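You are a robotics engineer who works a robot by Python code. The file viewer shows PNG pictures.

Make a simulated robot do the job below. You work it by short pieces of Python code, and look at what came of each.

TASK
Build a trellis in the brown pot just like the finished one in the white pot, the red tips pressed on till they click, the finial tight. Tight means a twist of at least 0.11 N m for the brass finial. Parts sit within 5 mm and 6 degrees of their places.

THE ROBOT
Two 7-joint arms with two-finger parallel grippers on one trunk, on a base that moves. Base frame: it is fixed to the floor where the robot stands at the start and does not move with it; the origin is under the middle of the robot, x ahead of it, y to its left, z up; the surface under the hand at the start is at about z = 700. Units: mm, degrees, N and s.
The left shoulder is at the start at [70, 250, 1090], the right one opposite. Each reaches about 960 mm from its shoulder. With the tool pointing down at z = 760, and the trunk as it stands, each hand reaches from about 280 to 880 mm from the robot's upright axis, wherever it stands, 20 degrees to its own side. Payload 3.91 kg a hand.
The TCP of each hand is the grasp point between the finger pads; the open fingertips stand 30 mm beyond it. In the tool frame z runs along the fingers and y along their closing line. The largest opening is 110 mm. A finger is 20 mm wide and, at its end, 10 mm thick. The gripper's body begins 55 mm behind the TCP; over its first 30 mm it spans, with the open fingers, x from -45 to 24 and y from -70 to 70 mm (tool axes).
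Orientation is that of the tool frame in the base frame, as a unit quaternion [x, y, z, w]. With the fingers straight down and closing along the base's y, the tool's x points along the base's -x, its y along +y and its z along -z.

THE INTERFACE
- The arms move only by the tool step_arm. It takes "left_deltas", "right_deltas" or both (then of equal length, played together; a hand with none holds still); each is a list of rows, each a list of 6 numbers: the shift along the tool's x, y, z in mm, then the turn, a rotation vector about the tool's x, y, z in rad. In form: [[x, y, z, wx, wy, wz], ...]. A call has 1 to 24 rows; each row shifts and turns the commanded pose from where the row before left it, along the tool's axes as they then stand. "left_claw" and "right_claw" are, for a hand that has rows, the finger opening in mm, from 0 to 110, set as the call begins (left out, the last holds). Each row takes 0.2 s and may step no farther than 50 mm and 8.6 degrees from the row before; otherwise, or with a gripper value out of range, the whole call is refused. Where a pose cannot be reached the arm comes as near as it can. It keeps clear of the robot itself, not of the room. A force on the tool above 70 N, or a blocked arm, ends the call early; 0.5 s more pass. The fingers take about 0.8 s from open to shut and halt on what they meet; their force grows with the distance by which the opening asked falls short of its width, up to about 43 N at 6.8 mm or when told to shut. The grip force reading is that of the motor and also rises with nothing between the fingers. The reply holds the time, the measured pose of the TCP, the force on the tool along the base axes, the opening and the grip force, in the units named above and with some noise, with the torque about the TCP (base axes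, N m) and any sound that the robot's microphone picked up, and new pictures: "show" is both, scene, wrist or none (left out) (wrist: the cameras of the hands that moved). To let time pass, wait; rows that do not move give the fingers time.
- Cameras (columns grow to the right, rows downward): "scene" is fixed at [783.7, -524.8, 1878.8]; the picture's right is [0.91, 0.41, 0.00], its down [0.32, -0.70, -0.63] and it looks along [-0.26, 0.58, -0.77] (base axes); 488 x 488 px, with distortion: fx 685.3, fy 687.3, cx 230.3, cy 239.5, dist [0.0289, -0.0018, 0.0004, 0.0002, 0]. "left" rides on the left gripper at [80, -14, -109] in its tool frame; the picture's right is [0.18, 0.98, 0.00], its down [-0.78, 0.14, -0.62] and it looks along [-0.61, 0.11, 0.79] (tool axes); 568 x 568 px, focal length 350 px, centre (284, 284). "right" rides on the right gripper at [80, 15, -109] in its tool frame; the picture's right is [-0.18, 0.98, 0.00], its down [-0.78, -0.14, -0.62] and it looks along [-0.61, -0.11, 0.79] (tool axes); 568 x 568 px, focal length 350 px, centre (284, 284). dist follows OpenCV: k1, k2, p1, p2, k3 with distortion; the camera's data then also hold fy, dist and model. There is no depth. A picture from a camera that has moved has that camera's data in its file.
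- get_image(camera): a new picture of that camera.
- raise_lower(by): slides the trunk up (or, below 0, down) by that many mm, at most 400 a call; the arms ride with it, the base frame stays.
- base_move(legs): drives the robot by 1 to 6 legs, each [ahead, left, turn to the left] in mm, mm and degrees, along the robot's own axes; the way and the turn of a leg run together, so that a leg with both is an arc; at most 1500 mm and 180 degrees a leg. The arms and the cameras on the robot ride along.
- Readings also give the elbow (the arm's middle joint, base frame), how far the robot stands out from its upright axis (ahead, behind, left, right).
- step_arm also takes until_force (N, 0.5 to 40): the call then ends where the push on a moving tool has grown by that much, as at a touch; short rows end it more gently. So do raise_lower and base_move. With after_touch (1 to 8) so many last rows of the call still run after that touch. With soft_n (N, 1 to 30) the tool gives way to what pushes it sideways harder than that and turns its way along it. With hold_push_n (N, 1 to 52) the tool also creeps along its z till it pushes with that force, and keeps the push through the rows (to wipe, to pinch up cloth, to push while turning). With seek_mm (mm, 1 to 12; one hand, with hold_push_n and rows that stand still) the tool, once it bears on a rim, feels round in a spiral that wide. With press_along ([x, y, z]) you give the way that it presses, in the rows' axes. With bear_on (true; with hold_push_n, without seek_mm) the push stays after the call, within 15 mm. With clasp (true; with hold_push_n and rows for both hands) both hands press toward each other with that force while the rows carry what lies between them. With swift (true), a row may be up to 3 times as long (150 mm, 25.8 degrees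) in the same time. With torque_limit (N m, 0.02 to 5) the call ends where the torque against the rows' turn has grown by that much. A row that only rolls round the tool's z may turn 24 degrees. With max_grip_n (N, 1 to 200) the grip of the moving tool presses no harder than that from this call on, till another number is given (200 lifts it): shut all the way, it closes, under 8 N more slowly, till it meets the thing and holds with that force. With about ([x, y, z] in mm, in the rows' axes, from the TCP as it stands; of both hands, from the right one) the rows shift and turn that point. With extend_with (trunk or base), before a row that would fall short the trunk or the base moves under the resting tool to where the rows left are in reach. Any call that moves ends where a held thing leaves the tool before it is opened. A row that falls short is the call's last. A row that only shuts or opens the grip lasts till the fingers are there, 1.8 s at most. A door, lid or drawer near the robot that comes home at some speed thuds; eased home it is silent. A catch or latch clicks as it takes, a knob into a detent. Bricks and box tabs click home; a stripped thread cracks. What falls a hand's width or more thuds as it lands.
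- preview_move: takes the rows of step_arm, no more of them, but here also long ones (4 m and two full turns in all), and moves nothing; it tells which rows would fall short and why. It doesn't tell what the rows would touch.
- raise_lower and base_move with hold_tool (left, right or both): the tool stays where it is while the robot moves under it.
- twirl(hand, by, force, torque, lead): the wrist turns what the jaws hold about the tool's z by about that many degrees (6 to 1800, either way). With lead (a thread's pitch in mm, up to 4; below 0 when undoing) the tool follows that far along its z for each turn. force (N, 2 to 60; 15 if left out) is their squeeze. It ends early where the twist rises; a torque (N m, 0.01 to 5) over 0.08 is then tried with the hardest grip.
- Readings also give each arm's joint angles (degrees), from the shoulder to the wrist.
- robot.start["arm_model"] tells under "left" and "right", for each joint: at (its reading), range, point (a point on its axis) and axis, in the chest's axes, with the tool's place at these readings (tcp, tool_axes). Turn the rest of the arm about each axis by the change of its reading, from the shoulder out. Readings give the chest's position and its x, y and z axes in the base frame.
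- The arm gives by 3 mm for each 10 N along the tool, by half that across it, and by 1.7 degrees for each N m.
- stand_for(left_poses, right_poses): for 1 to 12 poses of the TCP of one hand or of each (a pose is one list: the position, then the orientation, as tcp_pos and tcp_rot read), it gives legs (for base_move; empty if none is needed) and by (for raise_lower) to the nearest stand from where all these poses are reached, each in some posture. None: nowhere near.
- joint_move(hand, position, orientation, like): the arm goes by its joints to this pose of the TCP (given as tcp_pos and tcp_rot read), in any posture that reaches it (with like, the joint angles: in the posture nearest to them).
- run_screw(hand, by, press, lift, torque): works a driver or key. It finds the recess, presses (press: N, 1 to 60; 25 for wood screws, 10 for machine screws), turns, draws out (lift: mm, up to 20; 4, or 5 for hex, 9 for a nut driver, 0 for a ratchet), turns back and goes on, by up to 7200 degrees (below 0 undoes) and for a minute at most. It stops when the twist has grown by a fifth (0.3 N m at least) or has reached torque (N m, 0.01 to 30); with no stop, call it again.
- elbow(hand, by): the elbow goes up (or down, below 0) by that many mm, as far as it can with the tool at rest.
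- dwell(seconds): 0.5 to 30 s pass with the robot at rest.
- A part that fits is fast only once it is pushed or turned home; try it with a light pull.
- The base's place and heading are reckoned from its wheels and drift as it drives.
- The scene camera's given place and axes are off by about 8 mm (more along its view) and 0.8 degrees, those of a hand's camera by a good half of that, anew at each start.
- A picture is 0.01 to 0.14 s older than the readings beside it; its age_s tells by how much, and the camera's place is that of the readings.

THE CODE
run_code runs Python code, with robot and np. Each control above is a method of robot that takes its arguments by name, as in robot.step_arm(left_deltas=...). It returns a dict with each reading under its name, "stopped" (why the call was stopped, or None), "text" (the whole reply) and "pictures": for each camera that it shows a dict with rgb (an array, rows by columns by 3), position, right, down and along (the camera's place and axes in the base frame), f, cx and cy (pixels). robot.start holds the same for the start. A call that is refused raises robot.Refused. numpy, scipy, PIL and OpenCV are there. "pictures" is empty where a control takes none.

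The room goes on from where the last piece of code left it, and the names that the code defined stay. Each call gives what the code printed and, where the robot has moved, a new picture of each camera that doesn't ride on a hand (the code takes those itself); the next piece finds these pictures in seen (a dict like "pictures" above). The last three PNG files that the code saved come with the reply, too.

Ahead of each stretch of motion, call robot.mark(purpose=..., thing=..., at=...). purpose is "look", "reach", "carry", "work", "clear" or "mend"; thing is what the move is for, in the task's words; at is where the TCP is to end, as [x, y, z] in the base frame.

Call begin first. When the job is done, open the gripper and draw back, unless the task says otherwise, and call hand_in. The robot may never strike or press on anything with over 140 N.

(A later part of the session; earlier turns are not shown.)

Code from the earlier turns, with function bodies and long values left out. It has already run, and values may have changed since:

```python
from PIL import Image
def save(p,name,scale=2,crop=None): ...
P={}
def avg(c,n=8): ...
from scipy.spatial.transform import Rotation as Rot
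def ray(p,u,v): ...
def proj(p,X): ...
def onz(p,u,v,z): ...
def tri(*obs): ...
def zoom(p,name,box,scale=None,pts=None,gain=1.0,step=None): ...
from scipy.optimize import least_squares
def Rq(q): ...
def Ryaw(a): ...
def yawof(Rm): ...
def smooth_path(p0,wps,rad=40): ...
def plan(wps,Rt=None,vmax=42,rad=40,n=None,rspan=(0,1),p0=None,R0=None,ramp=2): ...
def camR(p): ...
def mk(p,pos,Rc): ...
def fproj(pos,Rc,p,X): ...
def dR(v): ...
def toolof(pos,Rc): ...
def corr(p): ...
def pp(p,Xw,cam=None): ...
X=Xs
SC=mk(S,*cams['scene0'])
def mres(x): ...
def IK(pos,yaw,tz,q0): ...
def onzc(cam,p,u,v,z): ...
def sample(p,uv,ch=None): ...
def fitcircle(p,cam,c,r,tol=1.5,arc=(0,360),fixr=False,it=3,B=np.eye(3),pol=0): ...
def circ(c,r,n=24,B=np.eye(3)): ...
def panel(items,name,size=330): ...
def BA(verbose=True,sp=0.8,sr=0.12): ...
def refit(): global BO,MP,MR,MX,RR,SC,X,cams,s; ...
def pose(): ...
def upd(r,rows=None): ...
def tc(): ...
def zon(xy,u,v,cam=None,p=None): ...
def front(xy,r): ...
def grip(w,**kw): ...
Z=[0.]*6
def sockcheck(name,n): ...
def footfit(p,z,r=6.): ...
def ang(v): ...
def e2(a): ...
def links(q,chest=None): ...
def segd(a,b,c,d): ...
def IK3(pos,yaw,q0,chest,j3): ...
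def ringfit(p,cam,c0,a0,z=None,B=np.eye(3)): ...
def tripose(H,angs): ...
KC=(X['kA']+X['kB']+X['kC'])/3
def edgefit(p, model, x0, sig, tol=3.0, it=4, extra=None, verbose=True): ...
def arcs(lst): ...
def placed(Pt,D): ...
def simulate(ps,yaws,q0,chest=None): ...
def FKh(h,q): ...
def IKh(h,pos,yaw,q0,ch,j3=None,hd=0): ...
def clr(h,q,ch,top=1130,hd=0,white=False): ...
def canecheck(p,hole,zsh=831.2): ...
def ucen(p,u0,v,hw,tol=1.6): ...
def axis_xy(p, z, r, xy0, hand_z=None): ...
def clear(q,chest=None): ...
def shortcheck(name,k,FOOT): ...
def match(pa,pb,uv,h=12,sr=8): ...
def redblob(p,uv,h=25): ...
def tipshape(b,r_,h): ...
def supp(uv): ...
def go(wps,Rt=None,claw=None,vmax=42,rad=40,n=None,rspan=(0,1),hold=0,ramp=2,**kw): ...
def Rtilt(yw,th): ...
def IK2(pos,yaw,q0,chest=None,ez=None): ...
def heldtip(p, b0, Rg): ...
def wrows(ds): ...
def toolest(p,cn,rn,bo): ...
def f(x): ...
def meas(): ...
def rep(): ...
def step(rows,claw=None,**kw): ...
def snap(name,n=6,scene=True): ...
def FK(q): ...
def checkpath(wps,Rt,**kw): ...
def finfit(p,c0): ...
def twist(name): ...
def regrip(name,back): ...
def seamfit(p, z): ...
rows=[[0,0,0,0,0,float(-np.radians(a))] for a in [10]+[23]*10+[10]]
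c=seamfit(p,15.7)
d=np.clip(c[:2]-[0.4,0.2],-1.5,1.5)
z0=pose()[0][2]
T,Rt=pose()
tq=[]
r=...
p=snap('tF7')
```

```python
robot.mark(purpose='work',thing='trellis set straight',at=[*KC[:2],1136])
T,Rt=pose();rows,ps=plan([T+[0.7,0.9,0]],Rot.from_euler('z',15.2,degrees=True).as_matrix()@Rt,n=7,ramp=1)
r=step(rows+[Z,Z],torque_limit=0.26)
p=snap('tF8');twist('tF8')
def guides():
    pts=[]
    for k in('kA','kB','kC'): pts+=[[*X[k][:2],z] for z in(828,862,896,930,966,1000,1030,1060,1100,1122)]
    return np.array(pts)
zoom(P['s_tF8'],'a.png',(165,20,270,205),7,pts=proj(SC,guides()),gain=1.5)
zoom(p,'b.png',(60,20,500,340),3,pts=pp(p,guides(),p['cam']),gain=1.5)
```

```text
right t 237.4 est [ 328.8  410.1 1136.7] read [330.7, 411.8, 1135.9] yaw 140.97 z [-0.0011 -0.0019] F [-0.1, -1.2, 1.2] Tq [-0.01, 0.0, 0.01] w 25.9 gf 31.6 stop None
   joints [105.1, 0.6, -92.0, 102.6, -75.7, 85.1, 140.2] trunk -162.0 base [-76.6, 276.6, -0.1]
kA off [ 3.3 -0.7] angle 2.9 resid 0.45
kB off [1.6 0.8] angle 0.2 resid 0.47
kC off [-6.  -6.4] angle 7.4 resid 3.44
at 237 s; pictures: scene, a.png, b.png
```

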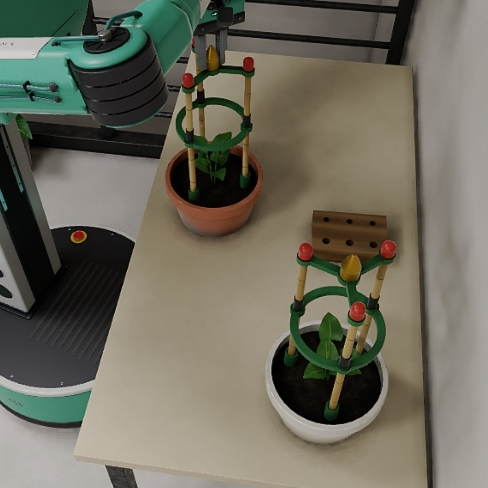

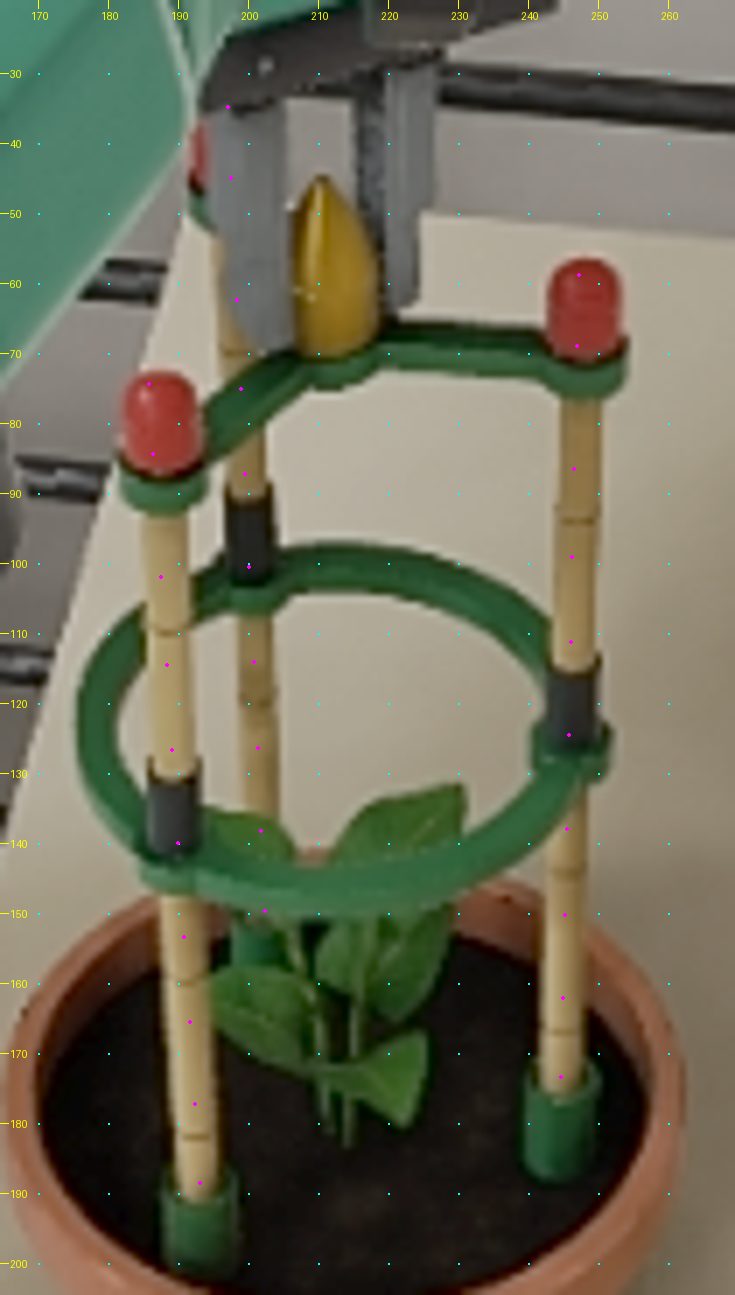

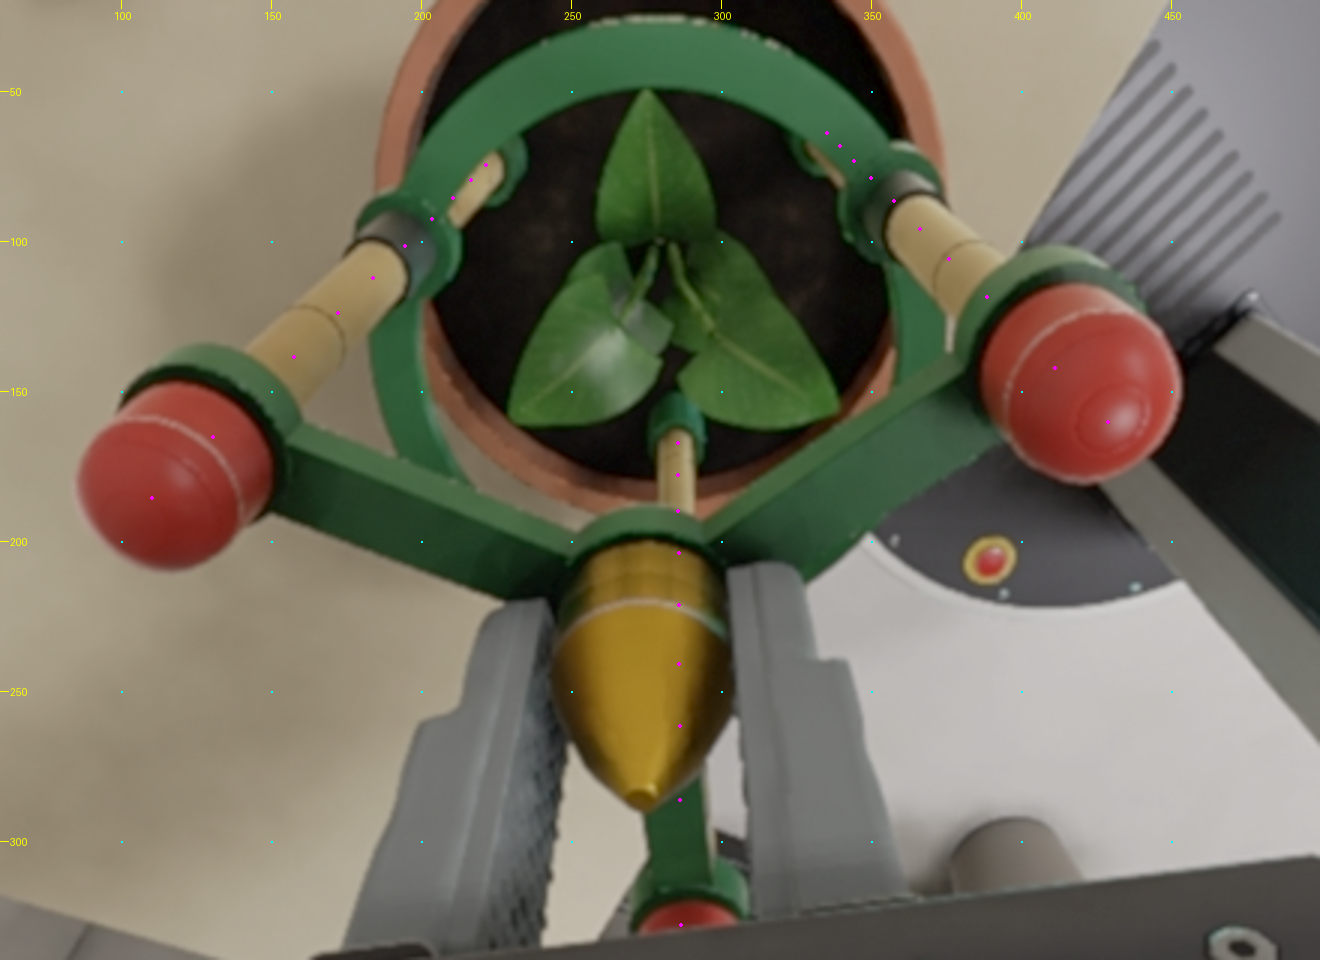

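```python
p=P['tF8'];cam=p['cam']
for k in('kA','kB'):
    u=pp(p,[[*X[k][:2],1112]],cam)[0];s0=supp(redblob(p,u,48))
    s_=least_squares(lambda x:supp(pp(p,tipshape([x[0],x[1],x[2]],9.7,11),cam))-s0,[*X[k][:2],1102.5],loss='soft_l1');print(k,(s_.x-[*X[k][:2],0]).round(1),np.abs(s_.fun).mean().round(2))
    s_=least_squares(lambda x:supp(pp(p,tipshape([x[0],x[1],1102.7],x[2],11),cam))-s0,[*X[k][:2],9.7],loss='soft_l1');print('   z fixed',(s_.x-[*X[k][:2],0]).round(1),np.abs(s_.fun).mean().round(2))
c,r_,e=fitcircle(p,cam,[*KC[:2],815],105.5,tol=3,it=5,arc=(0,360),fixr=True);print('rim',(c-KC).round(1),e)
c,r_,e=fitcircle(p,cam,[*KC[:2],966.3],62,tol=3,it=5,arc=(-95,0),fixr=True);print('ring',(c-KC).round(1),e)
a=Image.fromarray(P['s_gF']['rgb']).crop((165,20,270,160)).resize((630,840),Image.BICUBIC);b=Image.fromarray(P['s_tF8']['rgb']).crop((165,20,270,160)).resize((630,840),Image.BICUBIC)
o=Image.new('RGB',(1260,840));o.paste(a,(0,0));o.paste(b,(630,0));o.save('a.png')
```

```text
kA [ 7.7000e+00 -2.0000e-01  1.1181e+03] 1.06
   z fixed [ 0.4 -0.5 11.1] 1.21
kB [  -1.3   -4.2 1113.3] 0.44
   z fixed [-0.1  2.2 10.6] 0.5
rim [  0.1   1.9 -13.3] 0.14767188460040534
ring [ -0.5   0.9 138. ] 0.091218116226712
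at 237 s; pictures: a.png
```

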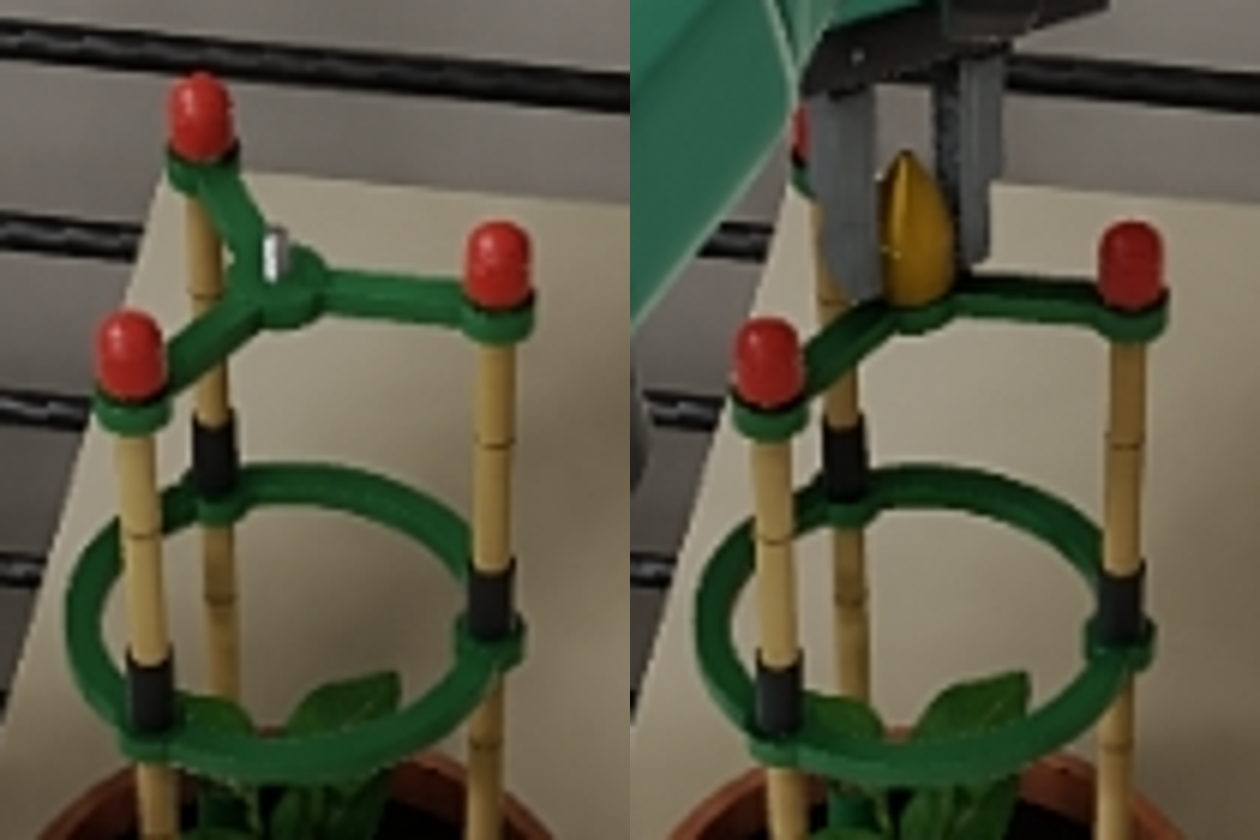

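```python
T,Rt=pose();rows,ps=plan([T+[-0.7,0.4,-0.5]],Rot.from_euler('z',-0.9,degrees=True).as_matrix()@Rt,n=1,ramp=0)
step(rows)
robot.mark(purpose='clear',thing='brass finial',at=[300,130,1230])
grip(56,max_grip_n=200)
p=snap('rel');twist('rel')
T,Rt=pose();wps=[T+[0,0,95],(300,130,1232)];kw=dict(rad=[30],rspan=(0.25,1))
if checkpath(wps,90,**kw)>110:
    r=go(wps,90,**kw)
p=snap('end');twist('end');pl=avg('left')
zoom(P['s_end'],'a.png',(155,20,275,245),5,pts=proj(SC,guides()),gain=1.4)
save(p,'b.png',2);save(pl,'c.png',2)
```

```text
right t 237.9 est [ 328.   410.7 1136.2] read [329.6, 412.9, 1135.8] yaw 139.97 z [-0.0014 -0.0027] F [0.0, 0.4, -0.3] Tq [0.01, 0.01, -0.04] w 25.9 gf 31.6 stop None
   joints [105.2, 0.6, -92.1, 102.5, -75.6, 85.1, 141.2] trunk -162.0 base [-76.6, 276.6, -0.1]
right t 238.6 est [ 327.9  410.8 1135.9] read [329.0, 412.5, 1133.8] yaw 139.90 z [ 0.0006 -0.0025] F [-0.2, -0.3, 0.5] Tq [-0.03, 0.01, 0.02] w 56.0 gf 0.1 stop None
   joints [105.3, 0.5, -92.2, 102.7, -76.0, 84.8, 141.5] trunk -162.0 base [-76.6, 276.6, -0.1]
kA off [1.3 0.2] angle 1.1 resid 0.48
kB off [ 1.2 -0.4] angle -0.6 resid 0.54
kC off [3.7 2. ] angle -3.4 resid 0.89
11 rows; every row is in reach min clearance brown 205 white 339 end [ 130.   43. -103.  129.  -58.   85.  171.]
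right t 241.4 est [ 300.   129.8 1231.7] read [301.7, 132.1, 1230.6] yaw 90.02 z [-0.001   0.0023] F [0.6, 0.1, 0.3] Tq [-0.03, -0.01, -0.03] w 56.0 gf 0.0 stop None
   joints [126.7, 44.1, -98.3, 129.6, -58.8, 87.0, 172.8] trunk -162.0 base [-76.6, 276.6, -0.1]
kA off [1.3 0.4] angle 1.0 resid 0.44
kB off [1.3 0.4] angle 0.0 resid 0.38
kC off [0.  1.6] angle -1.0 resid 0.97
at 241 s; pictures: scene, a.png, b.png, c.png
```

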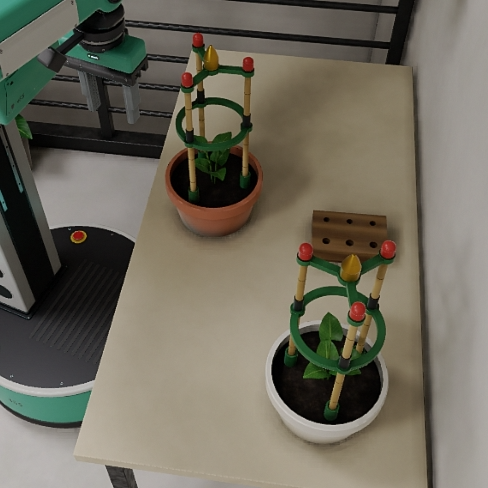

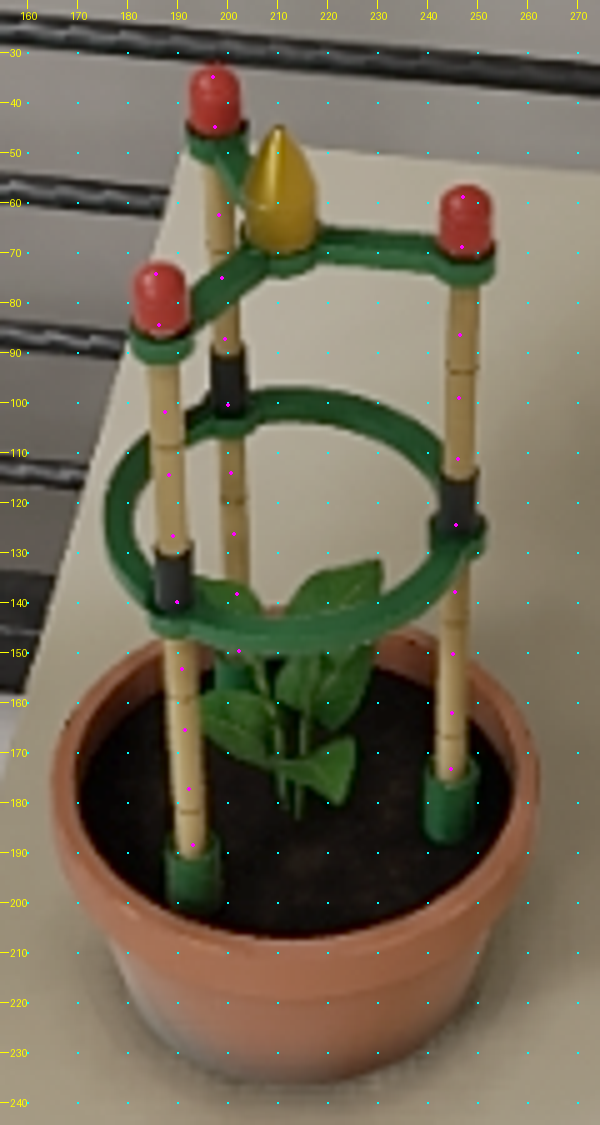

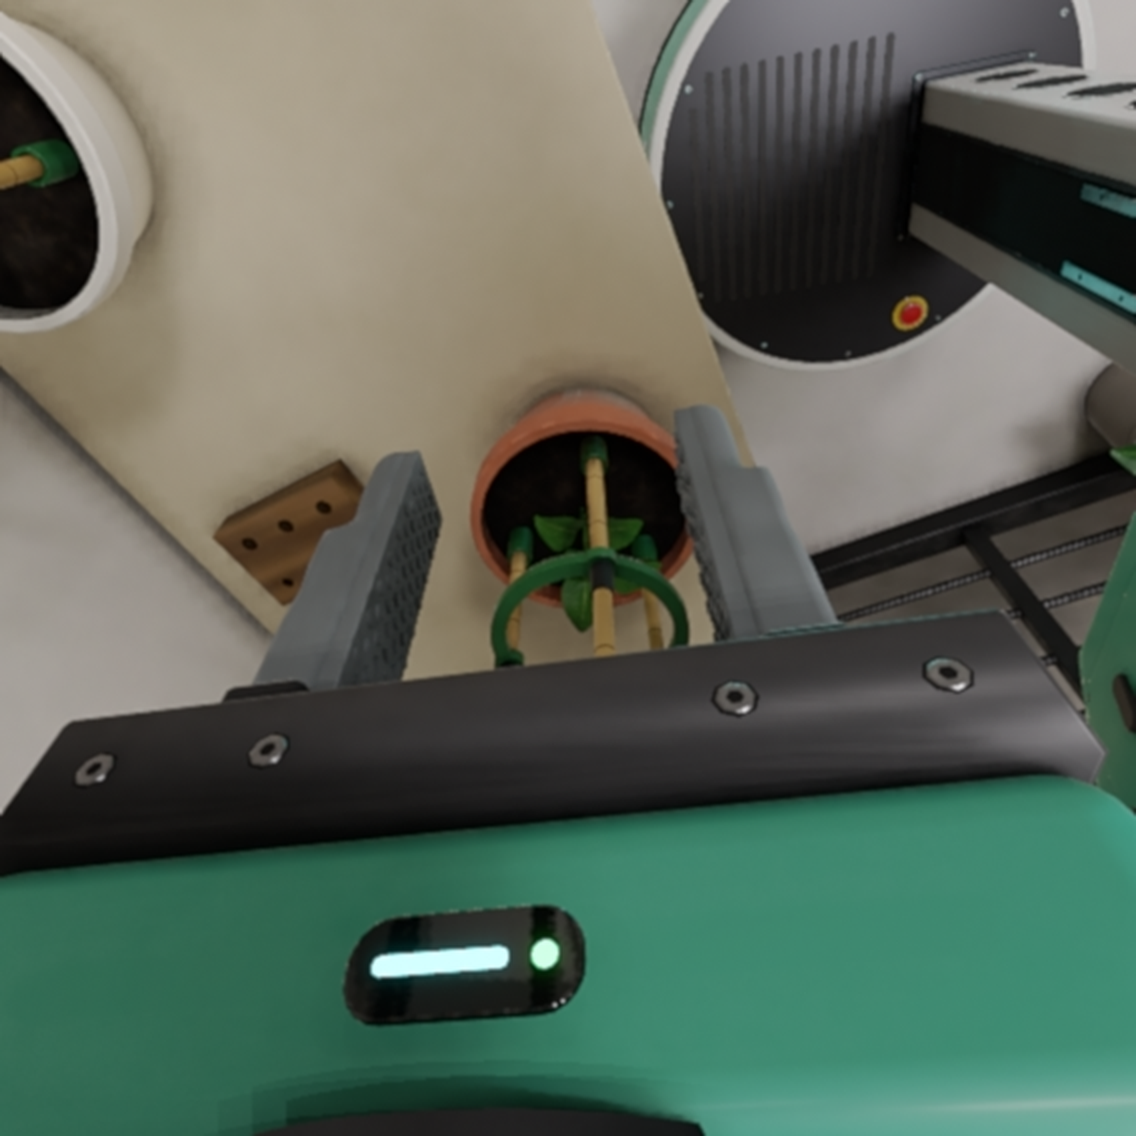

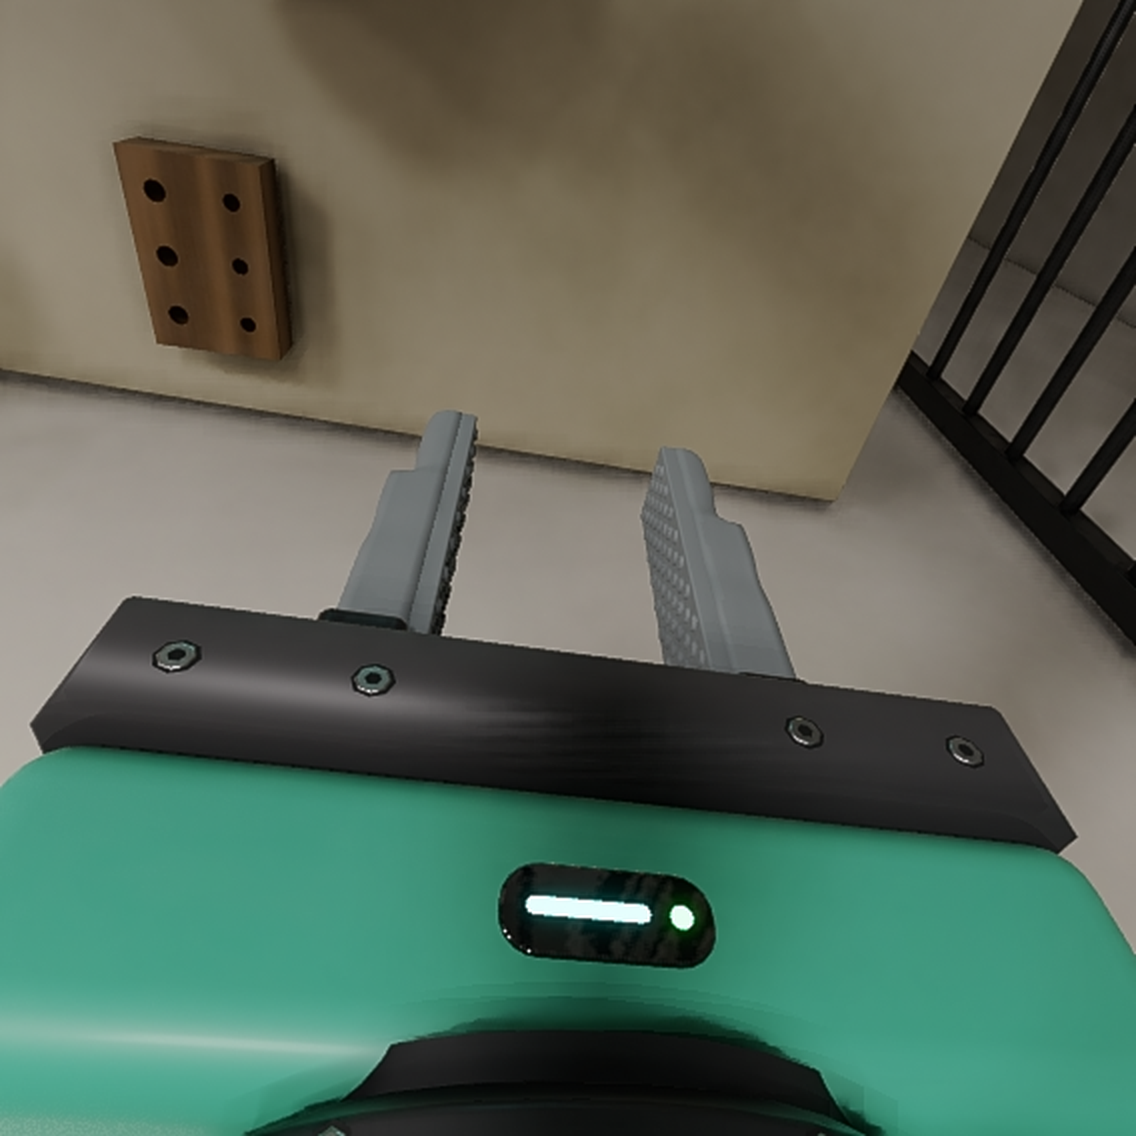

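```python
from PIL import Image
r = robot.get_image(camera="scene")
pic = r["pictures"]["scene"] if "pictures" in r else r
im = Image.fromarray(np.asarray(pic["rgb"]).astype("uint8"))
im.resize((im.width*2, im.height*2), Image.LANCZOS).save("final_check.png")
print(r.get("text", "")[:1500])
```

```text
taken
at 241 s; pictures: final_check.png
```

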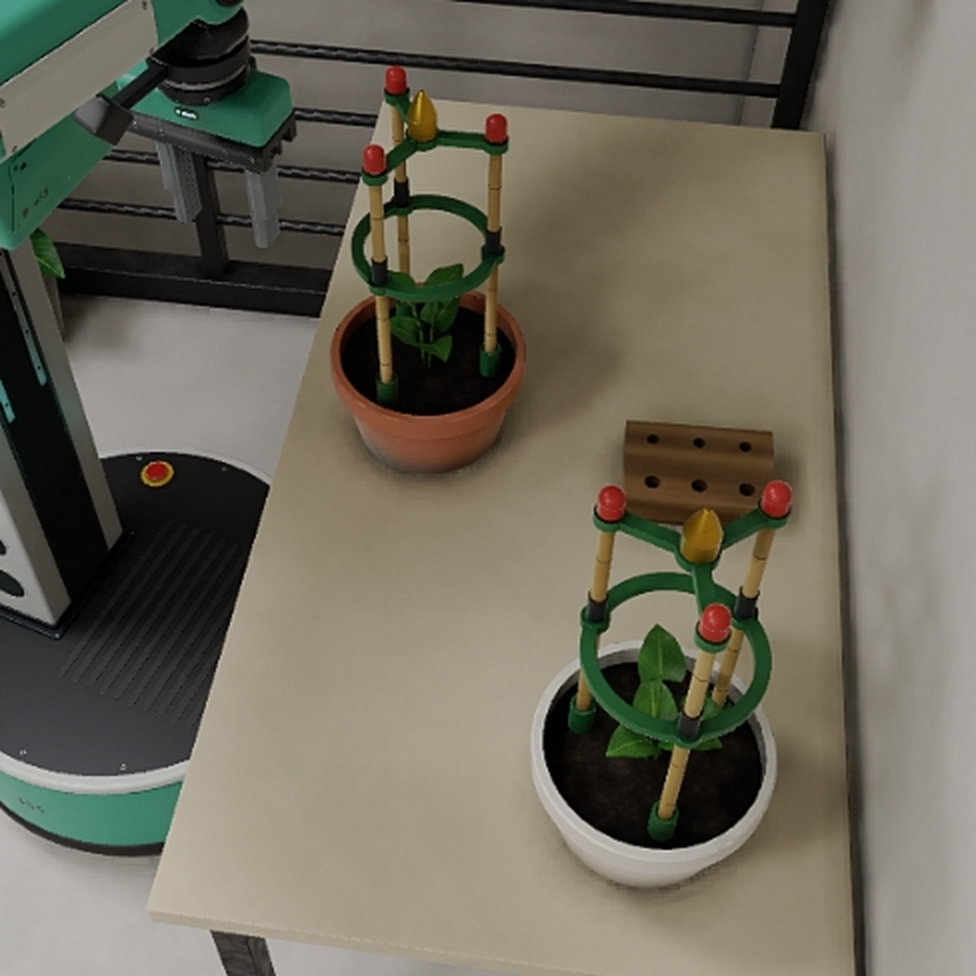

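Request:
hand_in()

```text
Handed in.
```

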